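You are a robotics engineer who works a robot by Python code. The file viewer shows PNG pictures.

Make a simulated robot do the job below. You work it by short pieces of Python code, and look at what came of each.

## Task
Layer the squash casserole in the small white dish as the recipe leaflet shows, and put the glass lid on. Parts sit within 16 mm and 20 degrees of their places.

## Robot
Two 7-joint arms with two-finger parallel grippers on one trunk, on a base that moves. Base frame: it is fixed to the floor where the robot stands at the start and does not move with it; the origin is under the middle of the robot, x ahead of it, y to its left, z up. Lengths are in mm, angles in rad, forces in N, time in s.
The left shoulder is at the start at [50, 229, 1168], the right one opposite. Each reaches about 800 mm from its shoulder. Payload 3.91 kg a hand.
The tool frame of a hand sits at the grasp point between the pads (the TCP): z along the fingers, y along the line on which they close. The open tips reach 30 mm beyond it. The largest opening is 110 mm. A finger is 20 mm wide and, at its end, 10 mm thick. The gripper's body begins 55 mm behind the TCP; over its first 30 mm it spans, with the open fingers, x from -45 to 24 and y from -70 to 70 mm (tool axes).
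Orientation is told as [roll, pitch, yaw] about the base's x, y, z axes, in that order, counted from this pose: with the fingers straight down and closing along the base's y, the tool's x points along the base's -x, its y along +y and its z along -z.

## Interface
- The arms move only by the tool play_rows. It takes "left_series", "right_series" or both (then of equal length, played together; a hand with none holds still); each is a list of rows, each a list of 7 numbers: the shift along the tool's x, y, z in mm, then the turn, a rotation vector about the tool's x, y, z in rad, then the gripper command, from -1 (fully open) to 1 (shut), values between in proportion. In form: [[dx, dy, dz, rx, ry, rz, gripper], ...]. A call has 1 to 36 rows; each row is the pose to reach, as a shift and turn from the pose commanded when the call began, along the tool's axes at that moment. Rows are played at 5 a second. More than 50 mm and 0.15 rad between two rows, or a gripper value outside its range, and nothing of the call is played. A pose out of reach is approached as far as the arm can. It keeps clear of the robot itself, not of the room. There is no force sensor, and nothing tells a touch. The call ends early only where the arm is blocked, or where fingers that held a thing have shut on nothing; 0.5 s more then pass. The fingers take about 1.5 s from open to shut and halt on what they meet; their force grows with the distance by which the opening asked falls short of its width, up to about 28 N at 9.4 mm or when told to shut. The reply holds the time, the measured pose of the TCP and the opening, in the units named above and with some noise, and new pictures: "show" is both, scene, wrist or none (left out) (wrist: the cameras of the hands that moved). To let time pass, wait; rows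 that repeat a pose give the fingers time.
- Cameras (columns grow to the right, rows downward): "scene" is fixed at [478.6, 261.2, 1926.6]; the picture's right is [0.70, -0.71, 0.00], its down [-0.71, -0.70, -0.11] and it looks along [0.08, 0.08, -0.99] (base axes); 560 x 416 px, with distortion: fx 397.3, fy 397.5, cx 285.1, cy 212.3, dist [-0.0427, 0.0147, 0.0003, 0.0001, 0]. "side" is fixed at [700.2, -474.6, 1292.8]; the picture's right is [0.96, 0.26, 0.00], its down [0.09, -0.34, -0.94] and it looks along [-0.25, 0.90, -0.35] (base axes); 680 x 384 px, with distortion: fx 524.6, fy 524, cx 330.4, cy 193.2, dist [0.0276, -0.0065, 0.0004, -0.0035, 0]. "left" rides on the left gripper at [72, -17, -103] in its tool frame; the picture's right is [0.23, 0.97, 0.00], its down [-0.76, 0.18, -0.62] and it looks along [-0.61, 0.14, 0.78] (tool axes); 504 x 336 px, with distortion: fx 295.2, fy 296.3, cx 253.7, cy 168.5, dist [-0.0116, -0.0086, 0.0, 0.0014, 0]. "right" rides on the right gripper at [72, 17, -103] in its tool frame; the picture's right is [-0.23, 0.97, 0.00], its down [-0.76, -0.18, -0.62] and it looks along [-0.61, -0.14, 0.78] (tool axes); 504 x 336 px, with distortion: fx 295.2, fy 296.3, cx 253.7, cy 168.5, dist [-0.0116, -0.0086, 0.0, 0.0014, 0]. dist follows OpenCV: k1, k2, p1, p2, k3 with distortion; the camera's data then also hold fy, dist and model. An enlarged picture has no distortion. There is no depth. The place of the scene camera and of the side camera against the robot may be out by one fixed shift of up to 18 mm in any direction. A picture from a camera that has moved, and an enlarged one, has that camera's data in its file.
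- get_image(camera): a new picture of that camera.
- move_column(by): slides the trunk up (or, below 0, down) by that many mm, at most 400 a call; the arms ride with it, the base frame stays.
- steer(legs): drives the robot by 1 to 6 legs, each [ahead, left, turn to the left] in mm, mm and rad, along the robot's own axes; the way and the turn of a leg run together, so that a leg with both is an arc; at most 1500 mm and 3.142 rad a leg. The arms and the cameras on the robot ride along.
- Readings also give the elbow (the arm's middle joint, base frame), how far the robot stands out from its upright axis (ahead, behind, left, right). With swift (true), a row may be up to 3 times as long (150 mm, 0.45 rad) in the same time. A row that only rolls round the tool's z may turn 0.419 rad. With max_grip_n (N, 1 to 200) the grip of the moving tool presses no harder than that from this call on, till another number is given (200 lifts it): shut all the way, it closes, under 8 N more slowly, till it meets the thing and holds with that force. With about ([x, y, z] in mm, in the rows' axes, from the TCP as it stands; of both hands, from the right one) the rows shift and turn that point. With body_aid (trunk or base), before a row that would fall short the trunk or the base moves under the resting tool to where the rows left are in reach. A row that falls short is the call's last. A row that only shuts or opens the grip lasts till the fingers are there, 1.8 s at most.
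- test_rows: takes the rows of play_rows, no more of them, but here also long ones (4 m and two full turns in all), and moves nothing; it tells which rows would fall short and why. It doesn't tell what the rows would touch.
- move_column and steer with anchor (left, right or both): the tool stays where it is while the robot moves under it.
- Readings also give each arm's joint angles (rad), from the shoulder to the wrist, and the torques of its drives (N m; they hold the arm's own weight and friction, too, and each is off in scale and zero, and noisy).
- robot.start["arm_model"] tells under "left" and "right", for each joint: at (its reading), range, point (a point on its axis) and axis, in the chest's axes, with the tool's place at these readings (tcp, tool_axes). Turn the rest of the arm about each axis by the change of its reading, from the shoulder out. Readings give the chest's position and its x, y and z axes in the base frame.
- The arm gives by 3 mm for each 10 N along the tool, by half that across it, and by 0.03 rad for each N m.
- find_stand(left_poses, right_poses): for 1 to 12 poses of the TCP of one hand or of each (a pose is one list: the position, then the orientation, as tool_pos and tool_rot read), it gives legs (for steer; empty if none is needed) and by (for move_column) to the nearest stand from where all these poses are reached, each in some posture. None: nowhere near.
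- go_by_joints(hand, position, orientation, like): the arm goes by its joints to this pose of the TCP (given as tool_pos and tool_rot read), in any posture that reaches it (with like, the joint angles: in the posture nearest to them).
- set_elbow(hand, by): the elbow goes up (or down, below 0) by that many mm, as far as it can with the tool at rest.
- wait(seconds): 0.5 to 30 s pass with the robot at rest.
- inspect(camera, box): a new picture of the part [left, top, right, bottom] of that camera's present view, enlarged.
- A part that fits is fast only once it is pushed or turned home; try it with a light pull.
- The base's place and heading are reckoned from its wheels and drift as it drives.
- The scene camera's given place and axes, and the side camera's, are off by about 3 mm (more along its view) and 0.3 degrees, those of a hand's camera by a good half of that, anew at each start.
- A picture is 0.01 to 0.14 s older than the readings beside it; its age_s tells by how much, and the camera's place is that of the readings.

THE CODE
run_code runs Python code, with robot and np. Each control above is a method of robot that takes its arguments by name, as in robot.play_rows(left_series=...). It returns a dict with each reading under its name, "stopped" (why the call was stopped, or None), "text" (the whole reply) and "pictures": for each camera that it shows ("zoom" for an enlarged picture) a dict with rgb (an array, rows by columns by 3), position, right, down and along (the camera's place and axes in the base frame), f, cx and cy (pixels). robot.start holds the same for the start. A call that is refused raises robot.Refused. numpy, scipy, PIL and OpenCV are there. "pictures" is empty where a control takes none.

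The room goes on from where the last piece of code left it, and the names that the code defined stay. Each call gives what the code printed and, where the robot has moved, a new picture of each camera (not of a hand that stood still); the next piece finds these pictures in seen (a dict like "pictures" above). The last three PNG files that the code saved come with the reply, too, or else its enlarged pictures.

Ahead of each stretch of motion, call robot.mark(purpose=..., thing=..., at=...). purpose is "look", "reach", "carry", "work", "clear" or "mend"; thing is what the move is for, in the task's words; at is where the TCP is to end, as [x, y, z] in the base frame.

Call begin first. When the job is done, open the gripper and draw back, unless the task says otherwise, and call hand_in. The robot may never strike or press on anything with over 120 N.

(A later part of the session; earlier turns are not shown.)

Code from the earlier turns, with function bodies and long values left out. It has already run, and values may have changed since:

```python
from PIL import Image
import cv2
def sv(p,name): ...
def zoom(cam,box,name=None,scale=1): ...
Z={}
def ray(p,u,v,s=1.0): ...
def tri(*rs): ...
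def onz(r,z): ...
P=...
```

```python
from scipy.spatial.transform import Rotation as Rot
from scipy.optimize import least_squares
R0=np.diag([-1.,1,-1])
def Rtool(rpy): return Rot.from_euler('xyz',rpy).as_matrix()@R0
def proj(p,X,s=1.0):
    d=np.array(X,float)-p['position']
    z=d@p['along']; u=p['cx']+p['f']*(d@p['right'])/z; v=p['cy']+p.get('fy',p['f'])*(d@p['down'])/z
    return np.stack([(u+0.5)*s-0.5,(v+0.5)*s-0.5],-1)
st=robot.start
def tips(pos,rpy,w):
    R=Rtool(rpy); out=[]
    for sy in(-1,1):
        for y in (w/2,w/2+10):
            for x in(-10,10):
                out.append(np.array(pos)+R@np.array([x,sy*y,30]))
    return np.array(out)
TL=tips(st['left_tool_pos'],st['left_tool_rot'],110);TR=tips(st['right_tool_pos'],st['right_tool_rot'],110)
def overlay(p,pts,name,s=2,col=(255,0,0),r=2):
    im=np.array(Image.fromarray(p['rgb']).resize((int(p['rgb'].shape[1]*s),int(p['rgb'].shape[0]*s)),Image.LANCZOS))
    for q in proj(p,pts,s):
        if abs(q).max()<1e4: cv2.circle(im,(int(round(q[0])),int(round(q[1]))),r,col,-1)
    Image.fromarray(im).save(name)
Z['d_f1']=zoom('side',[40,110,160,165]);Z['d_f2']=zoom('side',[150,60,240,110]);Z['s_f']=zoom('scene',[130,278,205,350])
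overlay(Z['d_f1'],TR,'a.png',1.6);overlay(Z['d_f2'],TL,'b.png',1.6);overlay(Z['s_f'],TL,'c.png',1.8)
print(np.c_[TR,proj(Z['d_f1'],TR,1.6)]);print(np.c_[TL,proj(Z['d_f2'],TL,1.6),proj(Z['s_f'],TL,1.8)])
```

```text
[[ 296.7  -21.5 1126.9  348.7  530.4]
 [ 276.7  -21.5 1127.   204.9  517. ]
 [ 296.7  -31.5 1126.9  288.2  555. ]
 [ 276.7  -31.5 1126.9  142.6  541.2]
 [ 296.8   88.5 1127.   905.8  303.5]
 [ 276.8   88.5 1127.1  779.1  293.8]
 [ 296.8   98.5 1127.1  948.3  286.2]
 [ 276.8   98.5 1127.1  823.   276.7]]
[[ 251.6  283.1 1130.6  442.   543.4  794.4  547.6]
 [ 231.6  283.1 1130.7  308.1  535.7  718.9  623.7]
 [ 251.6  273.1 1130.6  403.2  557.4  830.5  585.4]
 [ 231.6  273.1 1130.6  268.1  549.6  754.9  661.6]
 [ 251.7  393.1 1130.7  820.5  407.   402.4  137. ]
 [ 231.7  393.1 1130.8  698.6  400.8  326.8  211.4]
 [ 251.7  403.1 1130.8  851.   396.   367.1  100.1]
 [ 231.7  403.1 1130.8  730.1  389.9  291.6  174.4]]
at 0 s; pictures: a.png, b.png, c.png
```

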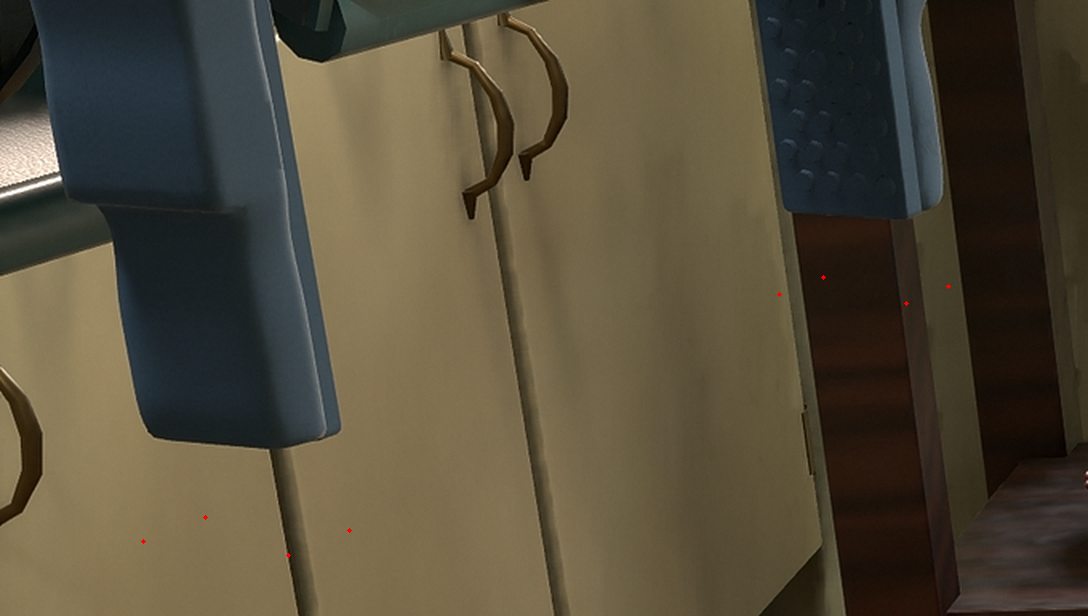

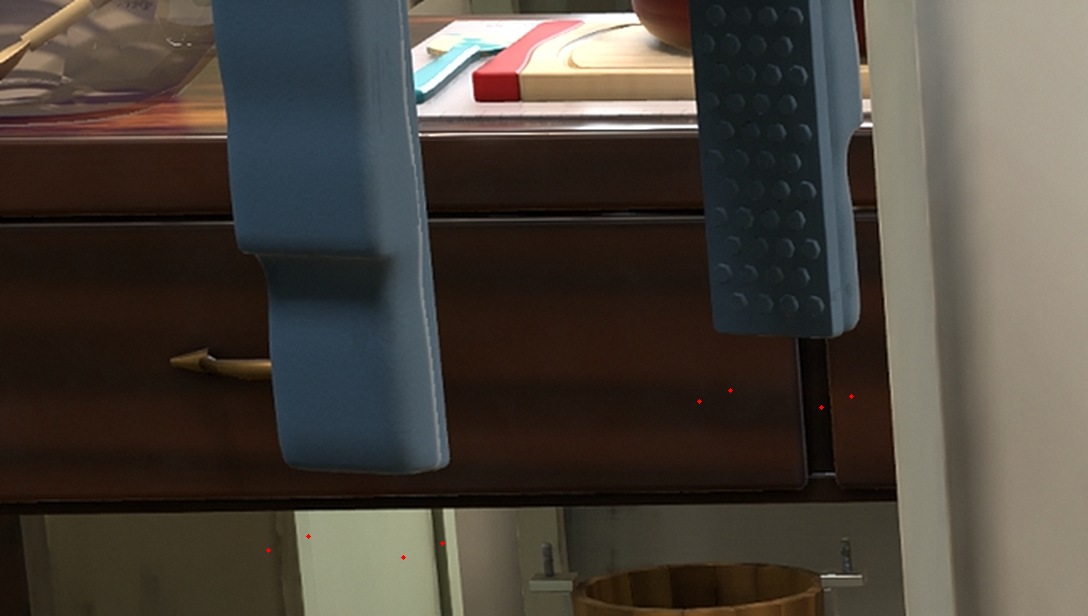

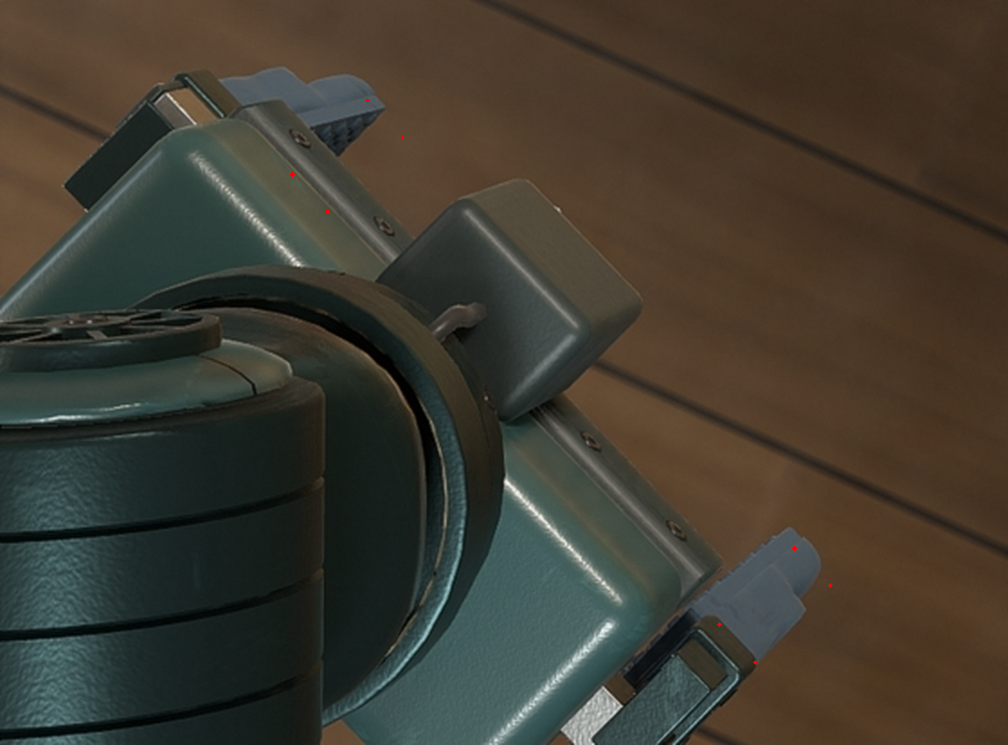

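```python
def camname(k): return {'s':'scene','d':'side','l':'left','r':'right'}[k[0]]
OBS=[] # (pointname, zoomkey,u,v,scale)
for k,(a,b) in P.items():
    if k in('onion2','mat1'): continue
    OBS.append((k,a[0],a[1],a[2],1.8));OBS.append((k,b[0],b[1],b[2],1.6))
OBS+=[('cr1','l0',812.5,298.5,2),('cr2','l0',590,321.5,2),('cr3','l0',372.5,344,2),('cr4','l0',159.5,366,2),('onion','l1',444.5,402.5,2),('chC','r0',199,438,2),('chD','r0',558,260,2)]
KN=[(TR[0],'d_f1',341,431,1.6),(TR[3],'d_f1',145,439,1.6),(TR[4],'d_f1',908,220,1.6),(TR[5],'d_f1',785,212,1.6),
(TL[0],'d_f2',450,465,1.6),(TL[3],'d_f2',282,469,1.6),(TL[4],'d_f2',834,338,1.6),(TL[5],'d_f2',715,333,1.6),(TL[0],'s_f',789,526,1.8),(TL[4],'s_f',386,106,1.8)]
CAMS=['scene','side','left','right']
CAL={c:np.zeros(6) for c in CAMS}; SH=np.zeros(3)
def fix(p,cam,cal=None,sh=None):
    cal=CAL if cal is None else cal; sh=SH if sh is None else sh
    A=np.stack([p['right'],p['down'],p['along']],1)
    c=cal[cam]; A2=A@Rot.from_rotvec(c[3:]).as_matrix()
    q=dict(p); q['position']=p['position']+A@c[:3]+(sh if cam in('scene','side') else 0)
    q['right'],q['down'],q['along']=A2.T
    return q
LEVEL=[['cr1','cr2','cr3','cr4'],['chA','chB','chC','chD'],['sq1','sq2','sq3','sq4']]
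def bundle():
    global CAL,SH,PT
    names=sorted({o[0] for o in OBS})
    X0=[tri(*[ray(Z[o[1]],*o[2:5]) for o in OBS if o[0]==n])[0] for n in names]
    def unpack(x):
        return x[:3],{c:x[3+6*i:9+6*i]*np.array([1,1,1,1e-3,1e-3,1e-3]) for i,c in enumerate(CAMS)},dict(zip(names,x[27:].reshape(-1,3)))
    def res(x):
        sh,cal,pt=unpack(x); r=[sh/10]
        for c in CAMS:
            r.append(cal[c]/(np.array([2.5,2.5,4,.004,.004,.004])*(1 if c in('scene','side') else .55)))
        F={k:fix(Z[k],camname(k),cal,sh) for k in {o[1] for o in OBS+KN}}
        for n,k,u,v,s in OBS:
            o,d=ray(F[k],u,v,s); r.append(np.cross(pt[n]-o,d)/0.5)
        for X,k,u,v,s in KN:
            o,d=ray(F[k],u,v,s); r.append(np.cross(X-o,d)/1.0)
        for L in LEVEL:
            z=np.array([pt[n][2] for n in L]); r.append((z-z.mean())/0.3)
        return np.concatenate(r)
    sol=least_squares(res,np.r_[np.zeros(27),np.ravel(X0)])
    SH,CAL,PT=unpack(sol.x)
    C=np.sqrt(np.diag(np.linalg.inv(sol.jac.T@sol.jac)))
    print('cost',sol.cost,'SH',SH); print(sol.x[3:27].reshape(4,6))
    for i,n in enumerate(names): print(n,PT[n],C[27+3*i:30+3*i])
bundle()
```

```text
cost 8.056563731433277 SH [  0.3  -3.2 -10.6]
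[[-1.   1.8  1.2 -4.3 -2.   3.3]
 [ 1.9  0.1 -0.6  2.1 -2.  -6.3]
 [-0.8 -1.2 -0.4  1.5 -1.2 -0.1]
 [ 0.6 -0.7 -0.3  0.8  0.9 -0.7]]
chA [639.2 187.9 884.3] [1.5 1.  1.3]
chB [677.8 101.2 884.3] [1.6 1.  1.4]
chC [591.2  62.  884.2] [1.4 1.  1.3]
chD [552.6 148.9 884.2] [1.2 0.9 1.3]
cr1 [474.9 488.6 885. ] [0.9 1.3 1.3]
cr2 [496.9 432.  885. ] [1.  1.2 1.3]
cr3 [518.6 375.3 885. ] [1.  1.  1.3]
cr4 [540.5 318.7 885. ] [1.1 1.  1.3]
knob [629.9 633.9 896.1] [1.3 2.1 1.8]
onion [568.4 246.3 888.1] [1.2 0.9 1.3]
ring [635.6 208.  879.8] [1.4 1.  1.5]
sq1 [713.9 279.8 884.7] [1.6 1.1 1.6]
sq2 [793.4 311.9 884.7] [1.8 1.3 1.6]
sq3 [742.4 210.2 884.7] [1.7 1.1 1.6]
sq4 [821.8 241.7 884.7] [2.  1.2 1.6]
at 0 s; pictures: none, as the robot has not moved
```

```python
def RY(k,u,v,s=None):
    if s is None: s={'s':1.8,'d':1.6,'l':2,'r':2}[k[0]]
    return ray(fix(Z[k],camname(k)),u,v,s)
print('mat top corner',tri(RY('s_sq',143,570),RY('d_sq',36,178)))
print('mat far corner',tri(RY('s_sq',848,229),RY('d_sq',1038,478)))
print('mat near corner',tri(RY('s_ch',781,97),RY('d_sq',248,528)))
print('board corner',tri(RY('s_ch',960,299),RY('d_board',835,567)))
print('board corner2',tri(RY('s_cr',19,478),RY('d_cr',167,92)))
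print('strip corner',tri(RY('s_ch',873,449),RY('d_board',623,526)),tri(RY('s_ch',812,600),RY('d_board',429,539)))
def height(r,xy):
    o,d=r; t=((np.array(xy[:2])-o[:2])@d[:2])/(d[:2]@d[:2]); return o+t*d
print('table at board corner',height(RY('d_board',833,597),tri(RY('s_ch',960,299),RY('d_board',835,567))[0]))
print('table at mat corner',height(RY('d_sq',248,556),tri(RY('s_ch',781,97),RY('d_sq',248,528))[0]))
print('cheese bottom',height(RY('d_board',709,468),PT['chB']),height(RY('d_board',333,503),PT['chC']))
a=onz(RY('d_sq',410,433),884.7);print('sq edge',a,height(RY('d_sq',408,488),a),np.linalg.norm(a-PT['sq3']))
print('sq dia',np.linalg.norm(onz(RY('s_sq',221,475),884.7)-onz(RY('s_sq',425,475),884.7)))
print('onion dia',np.linalg.norm(onz(RY('s_ch',75,253),888)-onz(RY('s_ch',367,253),888)))
print('ring dia',np.linalg.norm(onz(RY('s_ch',402,182),880)-onz(RY('s_ch',551,182),880)),np.linalg.norm(onz(RY('s_ch',424,182),880)-onz(RY('s_ch',529,182),880)))
print('handle corners',tri(RY('s_dish',843,409),RY('d_dish',785,420)),tri(RY('s_dish',783,574),RY('d_dish',578,430)))
print('leaflet bottom corner',tri(RY('s_sq',551,30),RY('d_sq',890,246)))
S=fix(robot.start['pictures']['scene'],'scene');D=fix(robot.start['pictures']['side'],'side')
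Z['d_lf']=zoom('side',[460,65,680,290],'a.png',1.6)
Z['s_lf']=zoom('scene',[220,0,420,145],'b.png',1.8)
for k,c in {'cr1':[(185,157),(345,230),(268,391),(108,317)],'cr2':[(379,246),(543,310),(477,475),(311,411)],'cr3':[(591,329),(750,408),(669,568),(510,488)],'cr4':[(784,421),(949,486),(883,653),(717,587)]}.items():
    q=np.array([onz(RY('s_cr',*x),885) for x in c]); e=np.roll(q,-1,0)-q
    print(k,np.linalg.norm(e,axis=1),np.degrees(np.arctan2(e[:,1],e[:,0]))%90)
q=np.array([PT[k] for k in('chA','chB','chC','chD')]); e=np.roll(q,-1,0)-q
print('cheese',q.mean(0),np.linalg.norm(e,axis=1),np.degrees(np.arctan2(e[:,1],e[:,0]))%90)
```

```text
mat top corner (array([662.7, 297.4, 868.9]), [0.0, 0.0])
mat far corner (array([872.3, 223.3, 870.2]), [0.2, 0.2])
mat near corner (array([717.3, 161.3, 869.7]), [0.4, 0.4])
board corner (array([710.7,  84. , 870.6]), [0.4, 0.4])
board corner2 (array([394.5, 491.5, 871.3]), [0.1, 0.1])
strip corner (array([660.2,  74. , 879.2]), [0.0, 0.0]) (array([616.4,  57. , 878.8]), [0.3, 0.3])
table at board corner [710.6  84.  861.9]
table at mat corner [717.5 161.3 863.1]
cheese bottom [678.1 101.2 880.6] [591.5  62.1 880.4]
sq edge [746.7 181.1 884.7] [747.6 181.1 871.9] 29.43867780670232
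sq dia 56.37287809076063
onion dia 83.48433138185902
ring dia 43.008828761883095 30.30823499830756
handle corners (array([742.8, 369.1, 913.4]), [0.2, 0.2]) (array([698.4, 348.9, 914.2]), [0.3, 0.3])
leaflet bottom corner (array([856.2, 322.7, 867.2]), [0.1, 0.1])
cr1 [48.9 49.1 48.8 49. ] [19.9 19.9 19.8 20.1]
cr2 [48.7 48.9 48.9 49.2] [23.1 23.4 23.5 23.1]
cr3 [48.9 49.1 48.8 49. ] [18.  18.  17.9 18.1]
cr4 [48.5 49.1 48.6 49. ] [23.  23.  22.9 22.8]
cheese [615.2 125.  884.3] [94.9 95.  95.  95. ] [24.  24.3 24.  24.3]
at 0 s; pictures: a.png, b.png
```

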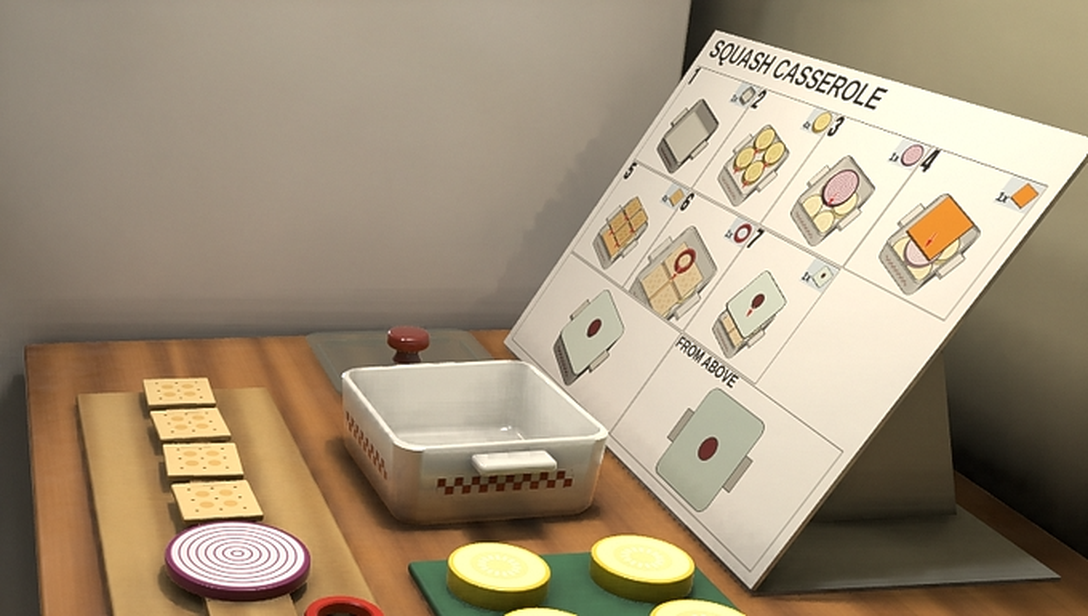

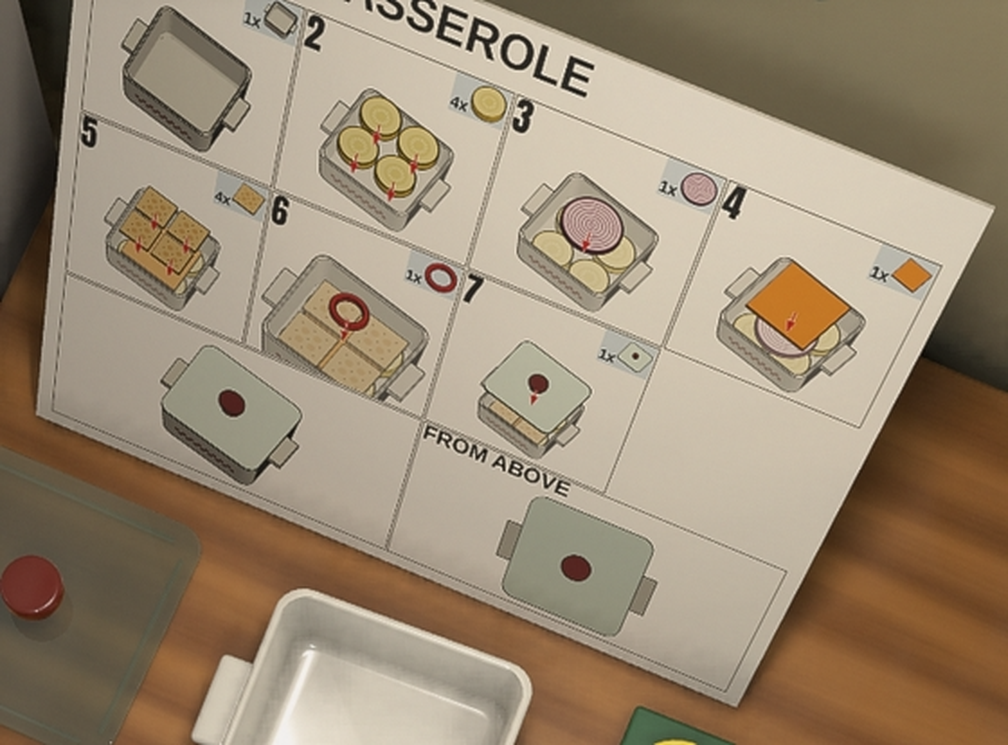

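```python
def sdf(q,hx,hy,r):
    d=np.abs(q)-np.array([hx-r,hy-r]); return np.linalg.norm(np.maximum(d,0))+min(max(d),0)-r
def rot2(a): return np.array([[np.cos(a),-np.sin(a)],[np.sin(a),np.cos(a)]])
rs=[RY('s_dish',*x) for x in [(430,72),(600,133),(780,200),(828,250),(815,315),(700,615),(670,672),(620,690),(560,671),(400,610),(240,548),(190,490),(205,435),(320,140),(350,82),(390,64)]]
rs+=[RY('d_dish',*x) for x in [(260,158),(560,143),(660,140),(800,222),(880,289),(924,335),(850,360),(500,379),(400,386),(280,286),(198,185)]]
f=lambda x:[sdf(rot2(-x[3])@(onz(r,x[2])[:2]-x[:2]),x[4],x[5],x[6]) for r in rs]
s=least_squares(f,[680,440,922,0.4,75,75,15]);DISH=s.x;print(s.x,np.degrees(s.x[3]),s.fun)
rs=[RY('s_dish',*x) for x in [(430,88),(600,150),(770,214),(812,260),(780,365),(690,600),(620,671),(400,592),(240,530),(208,490),(300,235),(345,120)]]
f2=lambda x:[sdf(rot2(-x[2])@(onz(r,DISH[2])[:2]-x[:2]),x[3],x[4],x[5]) for r in rs]
s=least_squares(f2,[680,440,0.4,70,70,12]);print('inner',s.x,s.fun)
rs=[RY('s_lid',*x) for x in [(400,86),(560,153),(730,226),(767,275),(730,375),(620,615),(555,677),(480,651),(200,525),(146,470),(180,385),(290,152),(360,75)]]
rs+=[RY('d_dish',*x) for x in [(150,63),(280,59),(480,53),(580,103),(97,78),(150,172)]]
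s=least_squares(f,[630,634,872,0.35,75,75,15]);LID=s.x;print('lid',s.x,np.degrees(s.x[3]),s.fun)
print('knob dia',np.linalg.norm(onz(RY('s_lid',386,347),895)-onz(RY('s_lid',507,347),895)))
print('knob z', [height(RY('d_dish',379,v),PT['knob']+np.array([1,-17,0])) for v in (84,115)])
lf=[tri(RY('s_lf',*a),RY('d_lf',*b)) for a,b in [((38,414),(504,342)),((738,704),(751,585)),((941,263),(1047,185)),((860,427),(945,320)),((305,9),(756,88)),((81,116),(635,162))]]
for l in lf: print(l)
TH=np.radians(21.1); U=np.array([np.cos(TH),np.sin(TH),0]);V=np.array([-np.sin(TH),np.cos(TH),0])
def uv(p): return np.array([p@U,p@V,p[2]])
print('leaf uv',[uv(l[0]) for l in lf])
for n,x in {'tableFL':(106,452),'tableFR':(687,710),'tableBR':(908,168),'tableL':(305,40)}.items(): print(n,onz(RY('s_all',*x),862),uv(onz(RY('s_all',*x),862)))
for n in PT: print(n,uv(PT[n]))
print('dish',uv(DISH[:3]))
# straighten leaflet
o=lf[0][0];ex=lf[1][0]-o;W=np.linalg.norm(ex);ex/=W;ey=lf[2][0]-o;ey-=ex*(ey@ex);ey/=np.linalg.norm(ey)
def rect(p,o,ex,ey,x0,x1,y0,y1,k):
    xs=np.arange(x0,x1,1/k);ys=np.arange(y1,y0,-1/k)
    G=o+xs[None,:,None]*ex+ys[:,None,None]*ey
    q=proj(p,G).astype(np.float32)
    return cv2.remap(p['rgb'],q[...,0],q[...,1],cv2.INTER_CUBIC)
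pa=fix(zoom('scene',[275,5,365,72]),'scene');pb=fix(zoom('scene',[228,20,320,88]),'scene')
Image.fromarray(rect(pa,o,ex,ey,100,310,170,260,6)).save('a.png')
Image.fromarray(rect(pb,o,ex,ey,0,210,85,180,6)).save('b.png')
Z['s_left']=zoom('scene',[0,100,280,416],'c.png',1.8)
```

```text
[685.4 439.1 919.8   0.4  70.9  71.3  17.7] 23.86061342811341 [ 0.   0.3  0.  -0.3 -0.  -0.5 -0.6  0.2  0.6  0.2 -0.4 -0.5 -0.4 -0.1
 -0.2 -0.1  0.3  0.6  0.2 -0.2  0.4 -0.4  0.  -0.4  1.9 -0.8 -0.1]
inner [685.5 439.1   0.4  66.6  67.1  16. ] [-0.1  0.2 -0.1  0.  -0.   0.   0.1  0.2 -0.2 -0.  -0.1  0.1]
lid [629.9 634.  873.2   0.4  71.4  71.8  17. ] 20.872494730384382 [-0.1  0.2 -0.  -0.4 -0.   0.2  0.4  0.3 -1.1 -0.2 -0.2  0.1  0.4 -0.5
  0.   0.7 -0.3 -0.3  0.7]
knob dia 34.05646317324654
knob z [array([631.4, 616.9, 896.5]), array([632.1, 617. , 886.9])]
(array([704.7, 710.7, 869.6]), [0.0, 0.0])
(array([855.3, 322.1, 871.2]), [0.5, 0.5])
(array([ 976.2,  379.9, 1101.9]), [0.2, 0.2])
(array([ 936.5,  363.2, 1026.9]), [0.0, 0.0])
(array([ 865.1,  658.7, 1102. ]), [1.5, 1.5])
(array([ 791.2,  735.3, 1024.7]), [1.4, 1.4])
leaf uv [array([913.3, 409.4, 869.6]), array([913.9,  -7.4, 871.2]), array([1047.5,    3. , 1101.9]), array([1004.5,    1.8, 1026.9]), array([1044.2,  303.1, 1102. ]), array([1002.9,  401.2, 1024.7])]
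tableFL [312.3 612.4 862. ] [511.8 458.9 862. ]
tableFR [548.2  -7.1 862. ] [ 508.9 -204.   862. ]
tableBR [1138.5  217.5  862. ] [1140.4 -206.9  862. ]
tableL [781.3 789.8 862. ] [1013.3  455.6  862. ]
chA [664.  -54.8 884.3]
chB [ 668.8 -149.6  884.3]
chC [ 573.9 -155.   884.2]
chD [569.1 -60.  884.2]
cr1 [618.9 284.9 885. ]
cr2 [619.1 224.1 885. ]
cr3 [619.  163.4 885. ]
cr4 [618.9 102.7 885. ]
knob [815.9 364.6 896.1]
onion [619.   25.1 888.1]
ring [667.9 -34.7 879.8]
sq1 [766.8   4.1 884.7]
sq2 [852.4   5.4 884.7]
sq3 [768.3 -71.1 884.7]
sq4 [853.7 -70.3 884.7]
dish [797.5 163.  919.8]
at 0 s; pictures: a.png, b.png, c.png
```

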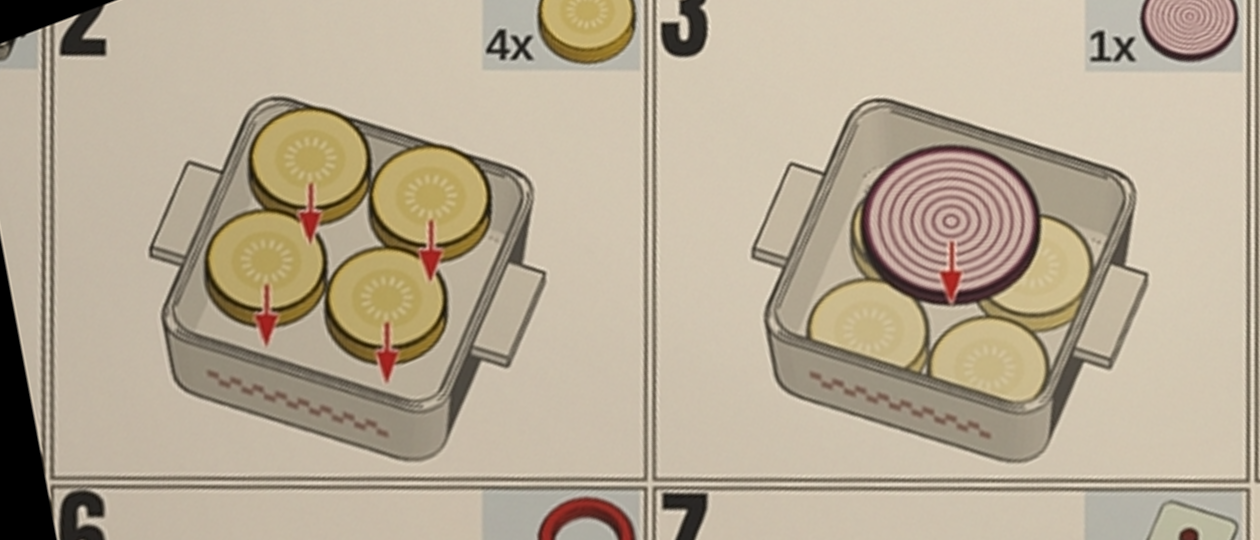

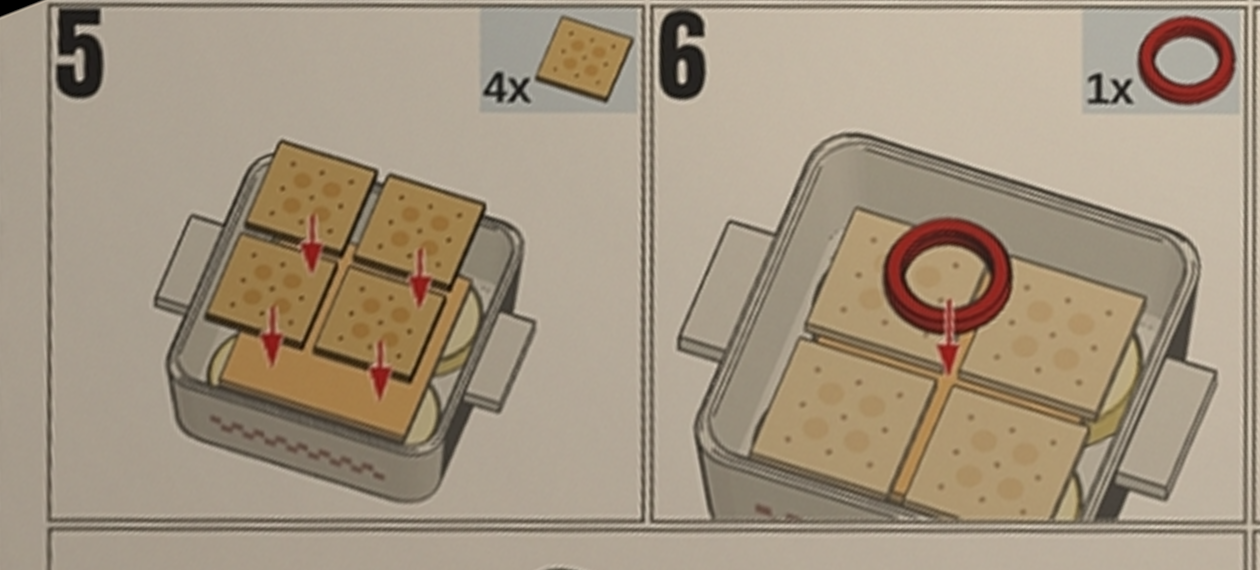

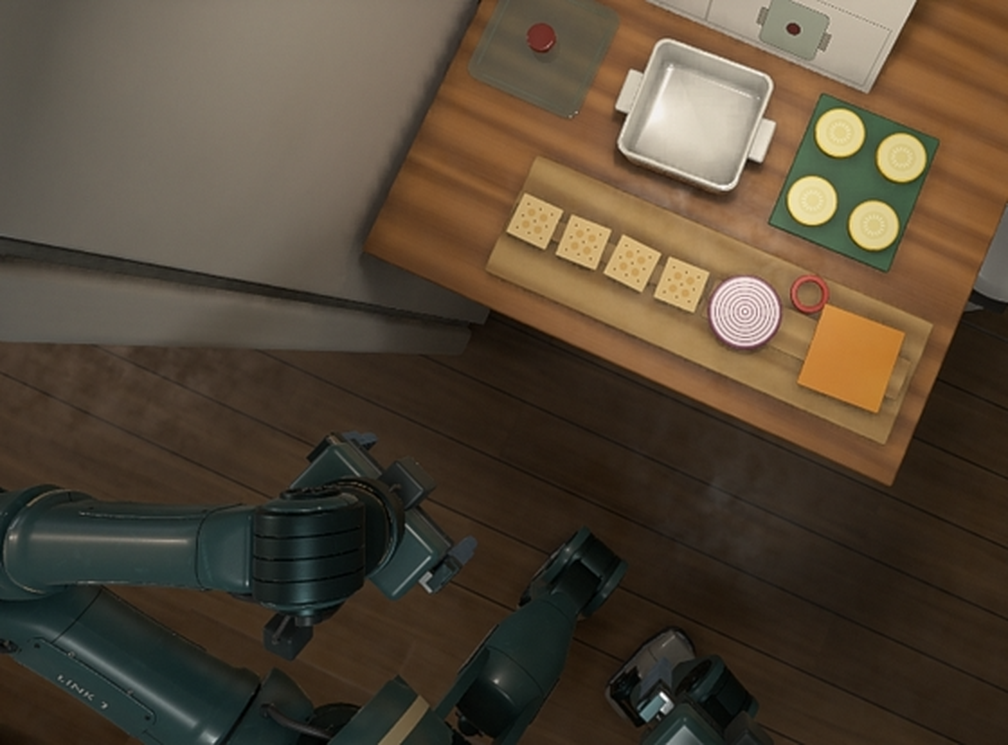

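```python
Z['s_base']=zoom('scene',[140,290,340,416],'a.png',1.8)
Z['d_fr']=zoom('side',[0,0,340,384],'b.png',1.6)
def rsq(c,a,h,r,z,n=6):
    pts=[]
    for k in range(4):
        cc=rot2(k*np.pi/2)@np.array([h-r,h-r])
        for t in np.linspace(0,np.pi/2,n): pts.append(cc+r*np.array([np.cos(t+k*np.pi/2),np.sin(t+k*np.pi/2)]))
        for t in np.linspace(-.8,.8,7): pts.append(rot2(k*np.pi/2)@np.array([t*(h-r),h]))
    pts=np.array(pts)@rot2(a).T+c[:2]
    return np.c_[pts,np.full(len(pts),z)]
overlay(fix(Z['d_dish'],'side'),np.vstack([rsq(DISH,DISH[3],71,17.7,z) for z in (920,890,870)]),'c.png',1.6,(0,0,255),1)
```

```text
at 0 s; pictures: a.png, b.png, c.png
```

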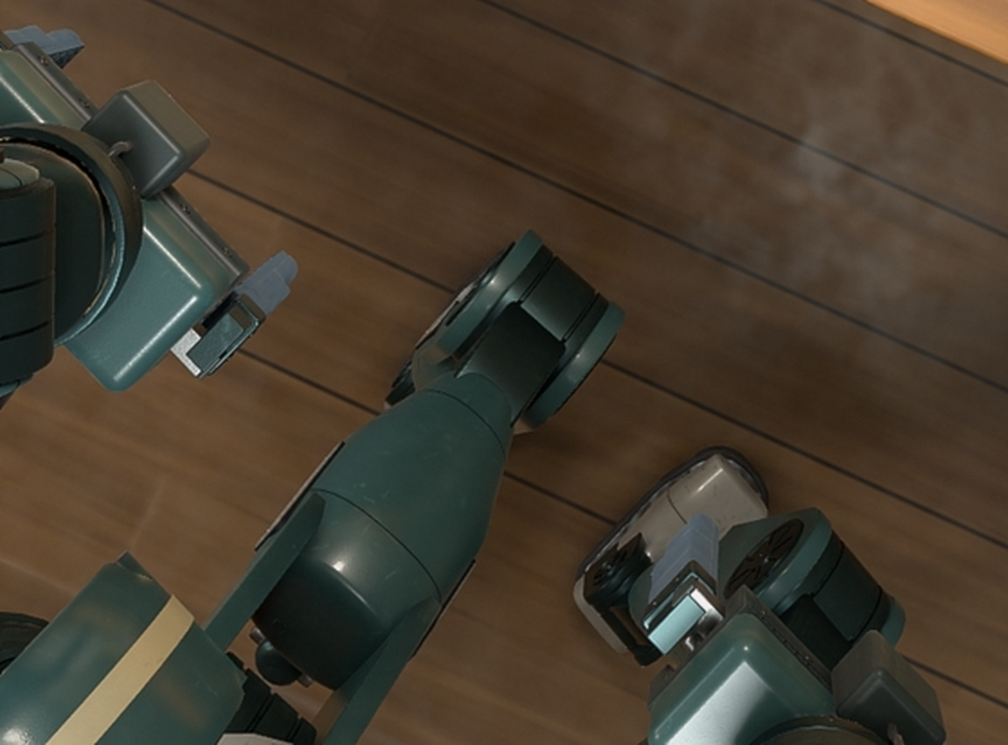

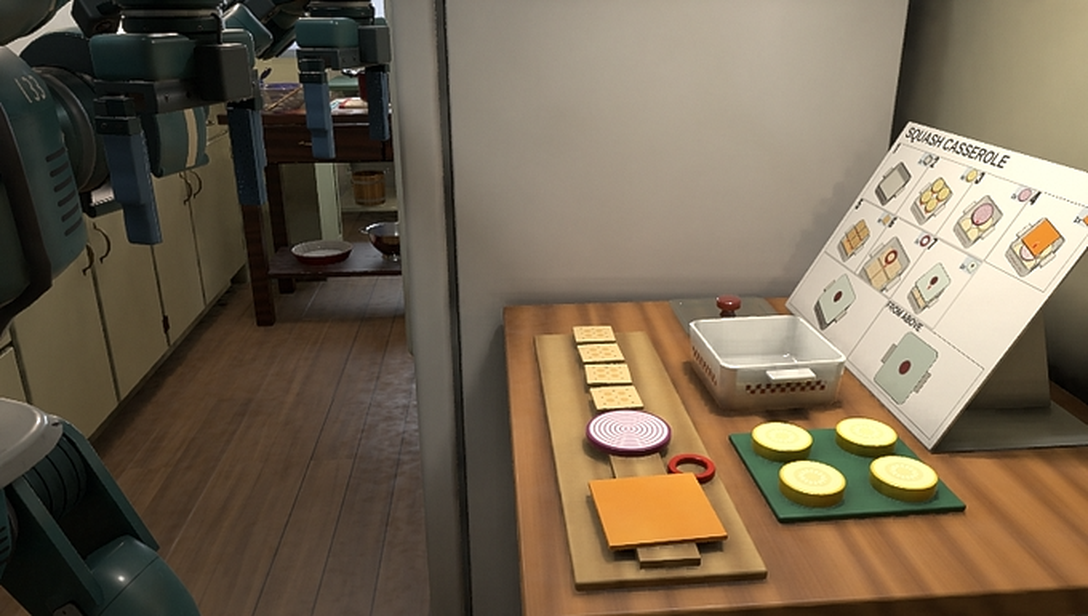

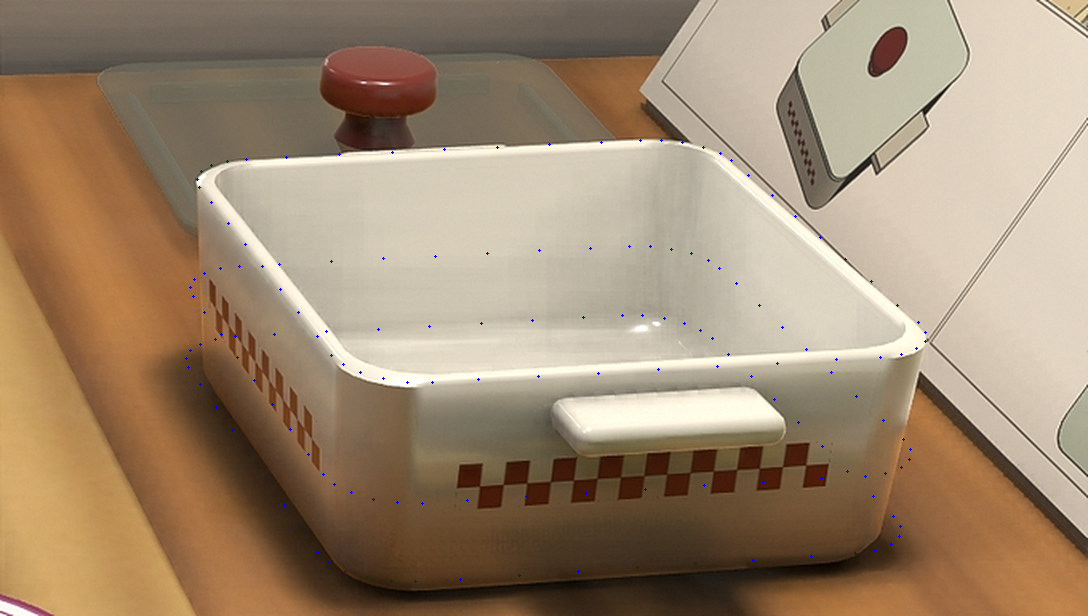

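```python
for z in (400,500,600,700): print('knee',z,onz(RY('s_base',530,232),z),onz(RY('s_base',622,312),z),onz(RY('s_base',822,512),z))
print('toe',onz(RY('s_base',740,452),10))
# fridge vertical edges
def vedge(r1,r2):
    (o1,d1),(o2,d2)=r1,r2; t=np.linalg.solve(np.c_[d1[:2],-d2[:2]],(o2-o1)[:2]); return o1+t[0]*d1
for a,b in [((100,270),(450,200)),((100,345),(413,200)),((100,345),(402,200))]:
    p=vedge(RY('s_left',*a),RY('d_fr',*b));print('fridge',p,uv(p))
AM=robot.start['arm_model']['left']
def fk(q,AM=AM):
    R=np.eye(3);t=np.zeros(3);pts=[]
    for i in range(7):
        p=np.array(AM['point'][i]);a=np.array(AM['axis'][i]);a=a/np.linalg.norm(a)
        pts.append(R@p+t)
        Ri=Rot.from_rotvec(a*(q[i]-AM['at'][i])).as_matrix()
        t=t+R@(p-Ri@p);R=R@Ri
    return R@np.array(AM['tcp'])+t,R@np.array(AM['tool_axes']).T,np.array(pts)
q=np.array(AM['at']);
for e in (0.035,0.3,0.5,0.8,1.0):
    q[3]=e;p=fk(q)[2];print(e,np.linalg.norm(p[5]-p[1]))
DA=DISH[3];DU=np.array([np.cos(DA),np.sin(DA),0]);DV=np.array([-np.sin(DA),np.cos(DA),0])
poses=[list(PT[k][:2])+[906,0,0,1.2] for k in('sq1','sq2','sq3','sq4')]+[list(PT[k][:2])+[908,0,0,1.95] for k in('cr1','onion','knob')]+[[615,125,908,0,0,1.98],list(DISH[:2])+[980,0,0,2.77]]
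print(robot.find_stand(left_poses=[[float(x) for x in p] for p in poses])['text'])
```

```text
knee 400 [181.1 183.2 400. ] [188.4  93.1 400. ] [ 190.6 -113.1  400. ]
knee 500 [200.7 188.1 500. ] [207.4 104.  500. ] [209.5 -88.6 500. ]
knee 600 [220.2 193.  600. ] [226.5 114.8 600. ] [228.4 -64.1 600. ]
knee 700 [239.8 198.  700. ] [245.6 125.7 700. ] [247.3 -39.6 700. ]
toe [ 101.6 -116.8   10. ]
fridge [ 245.7  581.2 1299.9] [ 438.5  453.8 1299.9]
fridge [ 204.2  551.8 1281.5] [ 389.1  441.3 1281.5]
fridge [ 168.6  590.1 1199. ] [ 369.8  489.9 1199. ]
0.035 610.588422187479
0.3 609.1168512934107
0.5 600.9291157483635
0.8 577.4347338483035
1.0 554.525058514503
legs: [[225.0, 0.0, 0.0], [0.0, 0.0, -0.262]]
by: 0.0
at 0 s; pictures: scene, side
```

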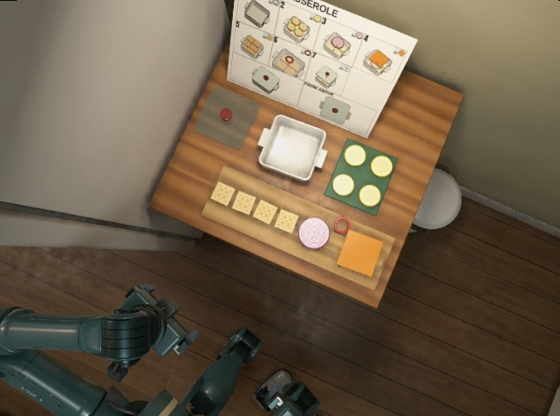

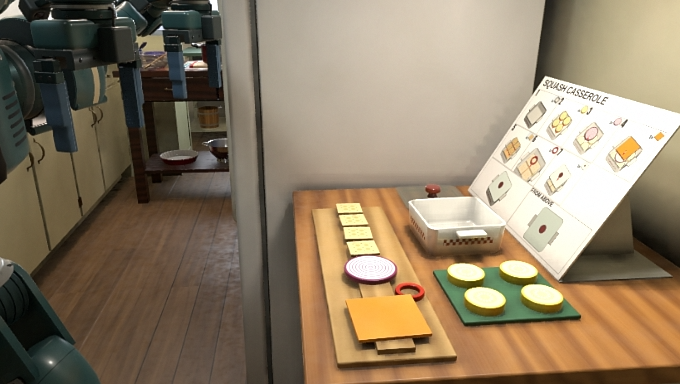

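```python
def Ryaw(deg): return Rot.from_euler('z',np.radians(deg)).as_matrix()@R0
RNG=np.array(AM['range'])
def ik(p,R,base,cz=1167.4,q0=None,ez=None):
    B=Rot.from_euler('z',base[2]).as_matrix();c=np.array([base[0],base[1],cz])
    pl=B.T@(np.array(p)-c);Rl=B.T@R
    q0=np.array(AM['at']) if q0 is None else q0
    def f(q):
        t,Rr,pts=fk(q)
        r=[t-pl,300*Rot.from_matrix(Rr@Rl.T).as_rotvec(),0.5*(q-q0)]
        if ez is not None: r.append([0.05*(pts[3][2]-ez)])
        return np.concatenate(r)
    s=least_squares(f,np.clip(q0,RNG[:,0]+.06,RNG[:,1]-.06),bounds=(RNG[:,0]+.05,RNG[:,1]-.05))
    return s.x,np.linalg.norm(s.fun[:6]),B@fk(s.x)[2][3]+c
DC=np.array([DISH[0],DISH[1],0]);DAd=np.degrees(DA)
def sqplace(su,sv,c=30,tilt=13,floor=867,tipup=5,rad=28.5):
    r=(su*DU+sv*DV)/2**.5; yaw=DAd+(135 if su*sv>0 else 45)
    T=Rot.from_rotvec(np.cross(r,[0,0,1])*np.radians(tilt)).as_matrix()
    piv=DC+r*(c*2**.5-rad)+[0,0,floor]
    return piv+T@(r*rad+np.array([0,0,tipup+30])),T@Ryaw(yaw)
base=(185,10,-0.42)
L=[('sq1',[*PT['sq1'][:2],905],Ryaw(69)),('+-',*sqplace(1,-1)),('sq3',[*PT['sq3'][:2],905],Ryaw(69)),('-+',*sqplace(-1,1)),('sq4',[*PT['sq4'][:2],905],Ryaw(159)),('++',*sqplace(1,1)),('sq2',[*PT['sq2'][:2],905],Ryaw(159)),('--',*sqplace(-1,-1)),
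('onion',[*PT['onion'][:2],908],Ryaw(113)),('cheese',[615,125,908],Ryaw(114)),('cr1',[*PT['cr1'][:2],908],Ryaw(110)),('d24',[*DISH[:2],925],Ryaw(24)),('d204',[*DISH[:2],925],Ryaw(204)),('ring',[*PT['ring'][:2],903],Ryaw(40)),('lid',[*PT['knob'][:2],912],Ryaw(111))]
np.set_printoptions(precision=2,suppress=True,linewidth=160)
for ez in (0,80):
  q=None
  for n,p,R in L:
    q,e,el=ik(p,R,base,q0=q,ez=ez);print(n,q,round(e,1),uv(el).round())
```

```text
sq1 [ 1.17  1.51 -1.38  1.83 -1.65  1.37 -1.19] 0.0 [ 619.  259. 1155.]
+- [ 1.5   1.83 -1.75  1.69 -1.56  1.09 -1.67] 0.0 [ 546.  327. 1168.]
sq3 [ 1.62  1.28 -1.86  1.74 -1.6   1.33 -1.06] 0.0 [ 656.  198. 1167.]
-+ [ 1.49  1.78 -1.75  1.64 -1.59  1.55 -1.66] 0.0 [ 561.  317. 1167.]
sq4 [ 1.61  1.14 -1.86  1.33 -1.49  1.32  0.23] 0.0 [ 671.  158. 1167.]
++ [ 1.5   1.81 -1.76  1.7  -1.82  1.31 -0.  ] 0.0 [ 553.  323. 1167.]
sq2 [ 1.63  1.34 -1.88  1.42 -1.52  1.33  0.13] 0.0 [ 648.  214. 1167.]
-- [ 1.5   1.8  -1.76  1.63 -1.34  1.35 -0.17] 0.0 [ 555.  321. 1167.]
onion [ 1.46  1.75 -1.77  2.4  -1.79  1.35 -0.08] 0.0 [ 566.  313. 1167.]
cheese [ 1.62  1.23 -1.88  2.22 -1.72  1.35  0.27] 0.0 [ 662.  185. 1167.]
cr1 [ 1.5   2.52 -1.81  2.12 -1.67  1.3  -1.19] 0.1 [ 345.  378. 1179.]
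d24 [ 1.52  1.82 -1.7   1.68 -1.58  1.4  -2.44] 0.0 [ 550.  325. 1167.]
d204 [ 1.52  1.82 -1.7   1.68 -1.58  1.4   0.7 ] 0.0 [ 550.  325. 1167.]
ring [ 1.72  1.49 -1.99  2.17 -1.72  1.34 -1.33] 0.0 [ 623.  254. 1166.]
lid [ 1.53  1.92 -1.79  1.14 -1.45  1.34 -1.59] 0.0 [ 523.  341. 1167.]
sq1 [ 2.23  1.47 -2.52  1.83 -1.58  1.28 -1.19] 0.2 [ 623.  253. 1182.]
+- [ 0.48  1.89 -1.03  1.69 -1.27  0.8  -1.73] 0.0 [ 567.  300. 1244.]
sq3 [ 2.12  1.16 -2.52  1.74 -1.41  1.12 -1.08] 0.0 [ 659.  177. 1224.]
-+ [ 0.3   1.87 -0.87  1.64 -1.31  1.25 -1.69] 0.0 [ 580.  288. 1244.]
sq4 [ 2.    1.   -2.52  1.33 -1.17  1.09  0.17] 0.0 [ 673.  131. 1226.]
++ [ 0.41  1.88 -0.96  1.7  -1.58  1.02  0.04] 0.0 [ 572.  295. 1244.]
sq2 [ 2.1   1.24 -2.52  1.42 -1.33  1.17  0.11] 0.0 [ 653.  199. 1209.]
-- [ 0.37  1.88 -0.94  1.63 -1.02  1.08 -0.3 ] 0.0 [ 575.  293. 1244.]
onion [ 0.25  1.87 -0.71  2.4  -1.7   1.06 -0.03] 0.0 [ 583.  284. 1247.]
cheese [ 2.15  1.07 -2.52  2.22 -1.6   1.08  0.29] 0.0 [ 663.  156. 1241.]
cr1 [ 1.2   2.46 -1.77  2.12 -1.54  1.05 -1.19] 0.0 [ 372.  369. 1247.]
d24 [ 0.5   1.9  -0.98  1.68 -1.31  1.1  -2.48] 0.0 [ 565.  301. 1246.]
d204 [ 0.48  1.9  -0.97  1.68 -1.3   1.09  0.65] 0.0 [ 565.  300. 1248.]
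ring [ 2.2   1.44 -2.52  2.17 -1.69  1.27 -1.32] 0.2 [ 627.  249. 1184.]
lid [ 0.55  1.91 -1.38  1.14 -0.87  1.04 -1.73] 0.0 [ 556.  309. 1243.]
at 0 s; pictures: none, as the robot has not moved
```

```python
robot.mark(purpose='reach',thing='squash slice',at=[530,200,1160])
r=robot.steer(legs=[[197,-10,-0.33]]);last=r
print(r['text'])
```

```text
t: 1.9
left_tool_pos: [531.4, 201.1, 1160.3]
left_tool_rot: [0.0, 0.0, -0.329]
left_grip_width: 110.1
left_joint angles: [0.48, 1.861, 0.154, 2.295, -0.927, 1.845, -2.375]
left_joint torques: [2.54, 7.14, 4.07, -3.26, -0.02, -0.02, -0.02]
left_elbow: [384.5, 446.7, 1258.7]
right_tool_pos: [476.1, -101.8, 1157.8]
right_tool_rot: [0.0, 0.0, -0.328]
right_grip_width: 110.0
right_joint angles: [1.862, 0.127, -1.23, 1.862, -1.173, 1.831, -1.302]
right_joint torques: [10.16, 1.47, 4.76, -1.78, -0.07, 0.03, -0.02]
right_elbow: [436.6, -389.0, 1262.0]
trunk travel left (down, up): [-388.0, 115.0]
robot x, y, heading: [191.4, -43.0, -0.328]
stands out: [410.0, 295.0, 597.0, 311.0]
chest position: [193.7, -41.2, 1166.4]
chest axes: [[0.9466, -0.3225, -0.0005], [0.3225, 0.9466, 0.0], [0.0005, -0.0002, 1.0]]
at 2 s; pictures: scene, right, left, side
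```

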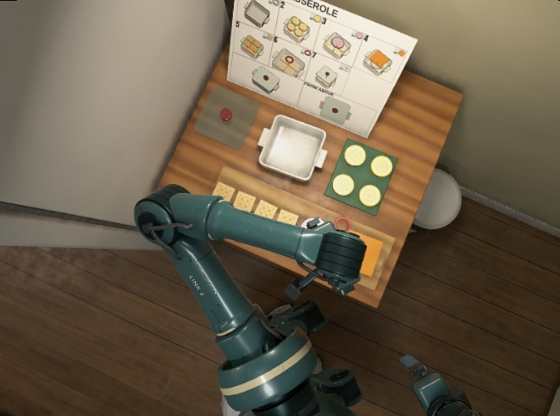

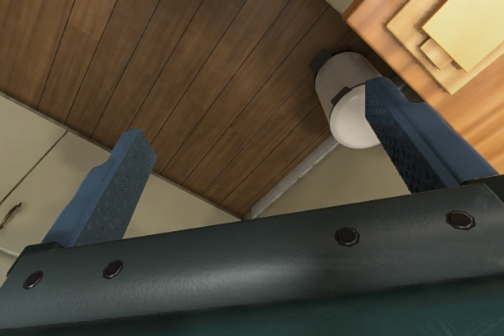

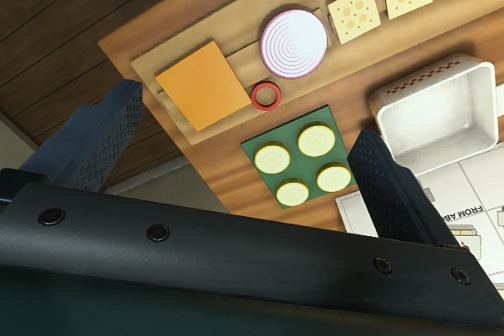

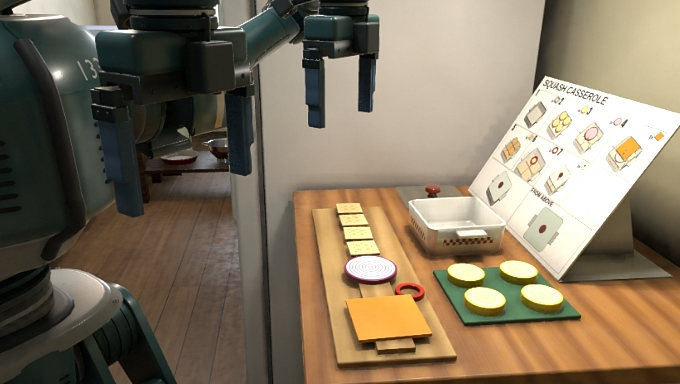

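```python
Z['lA1']=zoom('left',[145,0,345,135],'a.png',2)
Z['lA2']=zoom('left',[220,100,385,210],'b.png',2)
Z['lA3']=zoom('left',[310,0,504,180],'c.png',2)
for k in('lA1','lA2','lA3'):
    print(k,Z[k]['position'],{n:proj(fix(Z[k],'left'),PT[n],2).round().tolist() for n in PT})
```

```text
lA1 [ 455.8  206.8 1263.6] {'chA': [551.0, 512.0], 'chB': [282.0, 653.0], 'chC': [71.0, 393.0], 'chD': [362.0, 210.0], 'cr1': [1952.0, -368.0], 'cr2': [1621.0, -200.0], 'cr3': [1324.0, -52.0], 'cr4': [1058.0, 82.0], 'knob': [2281.0, 339.0], 'onion': [755.0, 239.0], 'ring': [620.0, 487.0], 'sq1': [866.0, 703.0], 'sq2': [952.0, 887.0], 'sq3': [650.0, 793.0], 'sq4': [749.0, 961.0]}
lA2 [ 455.8  206.8 1263.6] {'chA': [212.0, 24.0], 'chB': [-121.0, 199.0], 'chC': [-382.0, -124.0], 'chD': [-22.0, -350.0], 'cr1': [1946.0, -1065.0], 'cr2': [1536.0, -857.0], 'cr3': [1169.0, -674.0], 'cr4': [839.0, -508.0], 'knob': [2353.0, -190.0], 'onion': [464.0, -313.0], 'ring': [297.0, -7.0], 'sq1': [602.0, 261.0], 'sq2': [708.0, 488.0], 'sq3': [334.0, 372.0], 'sq4': [458.0, 579.0]}
lA3 [ 455.8  206.8 1263.6] {'chA': [58.0, 388.0], 'chB': [-142.0, 493.0], 'chC': [-299.0, 299.0], 'chD': [-83.0, 164.0], 'cr1': [1098.0, -266.0], 'cr2': [852.0, -141.0], 'cr3': [632.0, -31.0], 'cr4': [434.0, 69.0], 'knob': [1342.0, 260.0], 'onion': [209.0, 186.0], 'ring': [109.0, 369.0], 'sq1': [292.0, 530.0], 'sq2': [355.0, 666.0], 'sq3': [131.0, 597.0], 'sq4': [205.0, 721.0]}
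at 2 s; pictures: a.png, b.png, c.png
```

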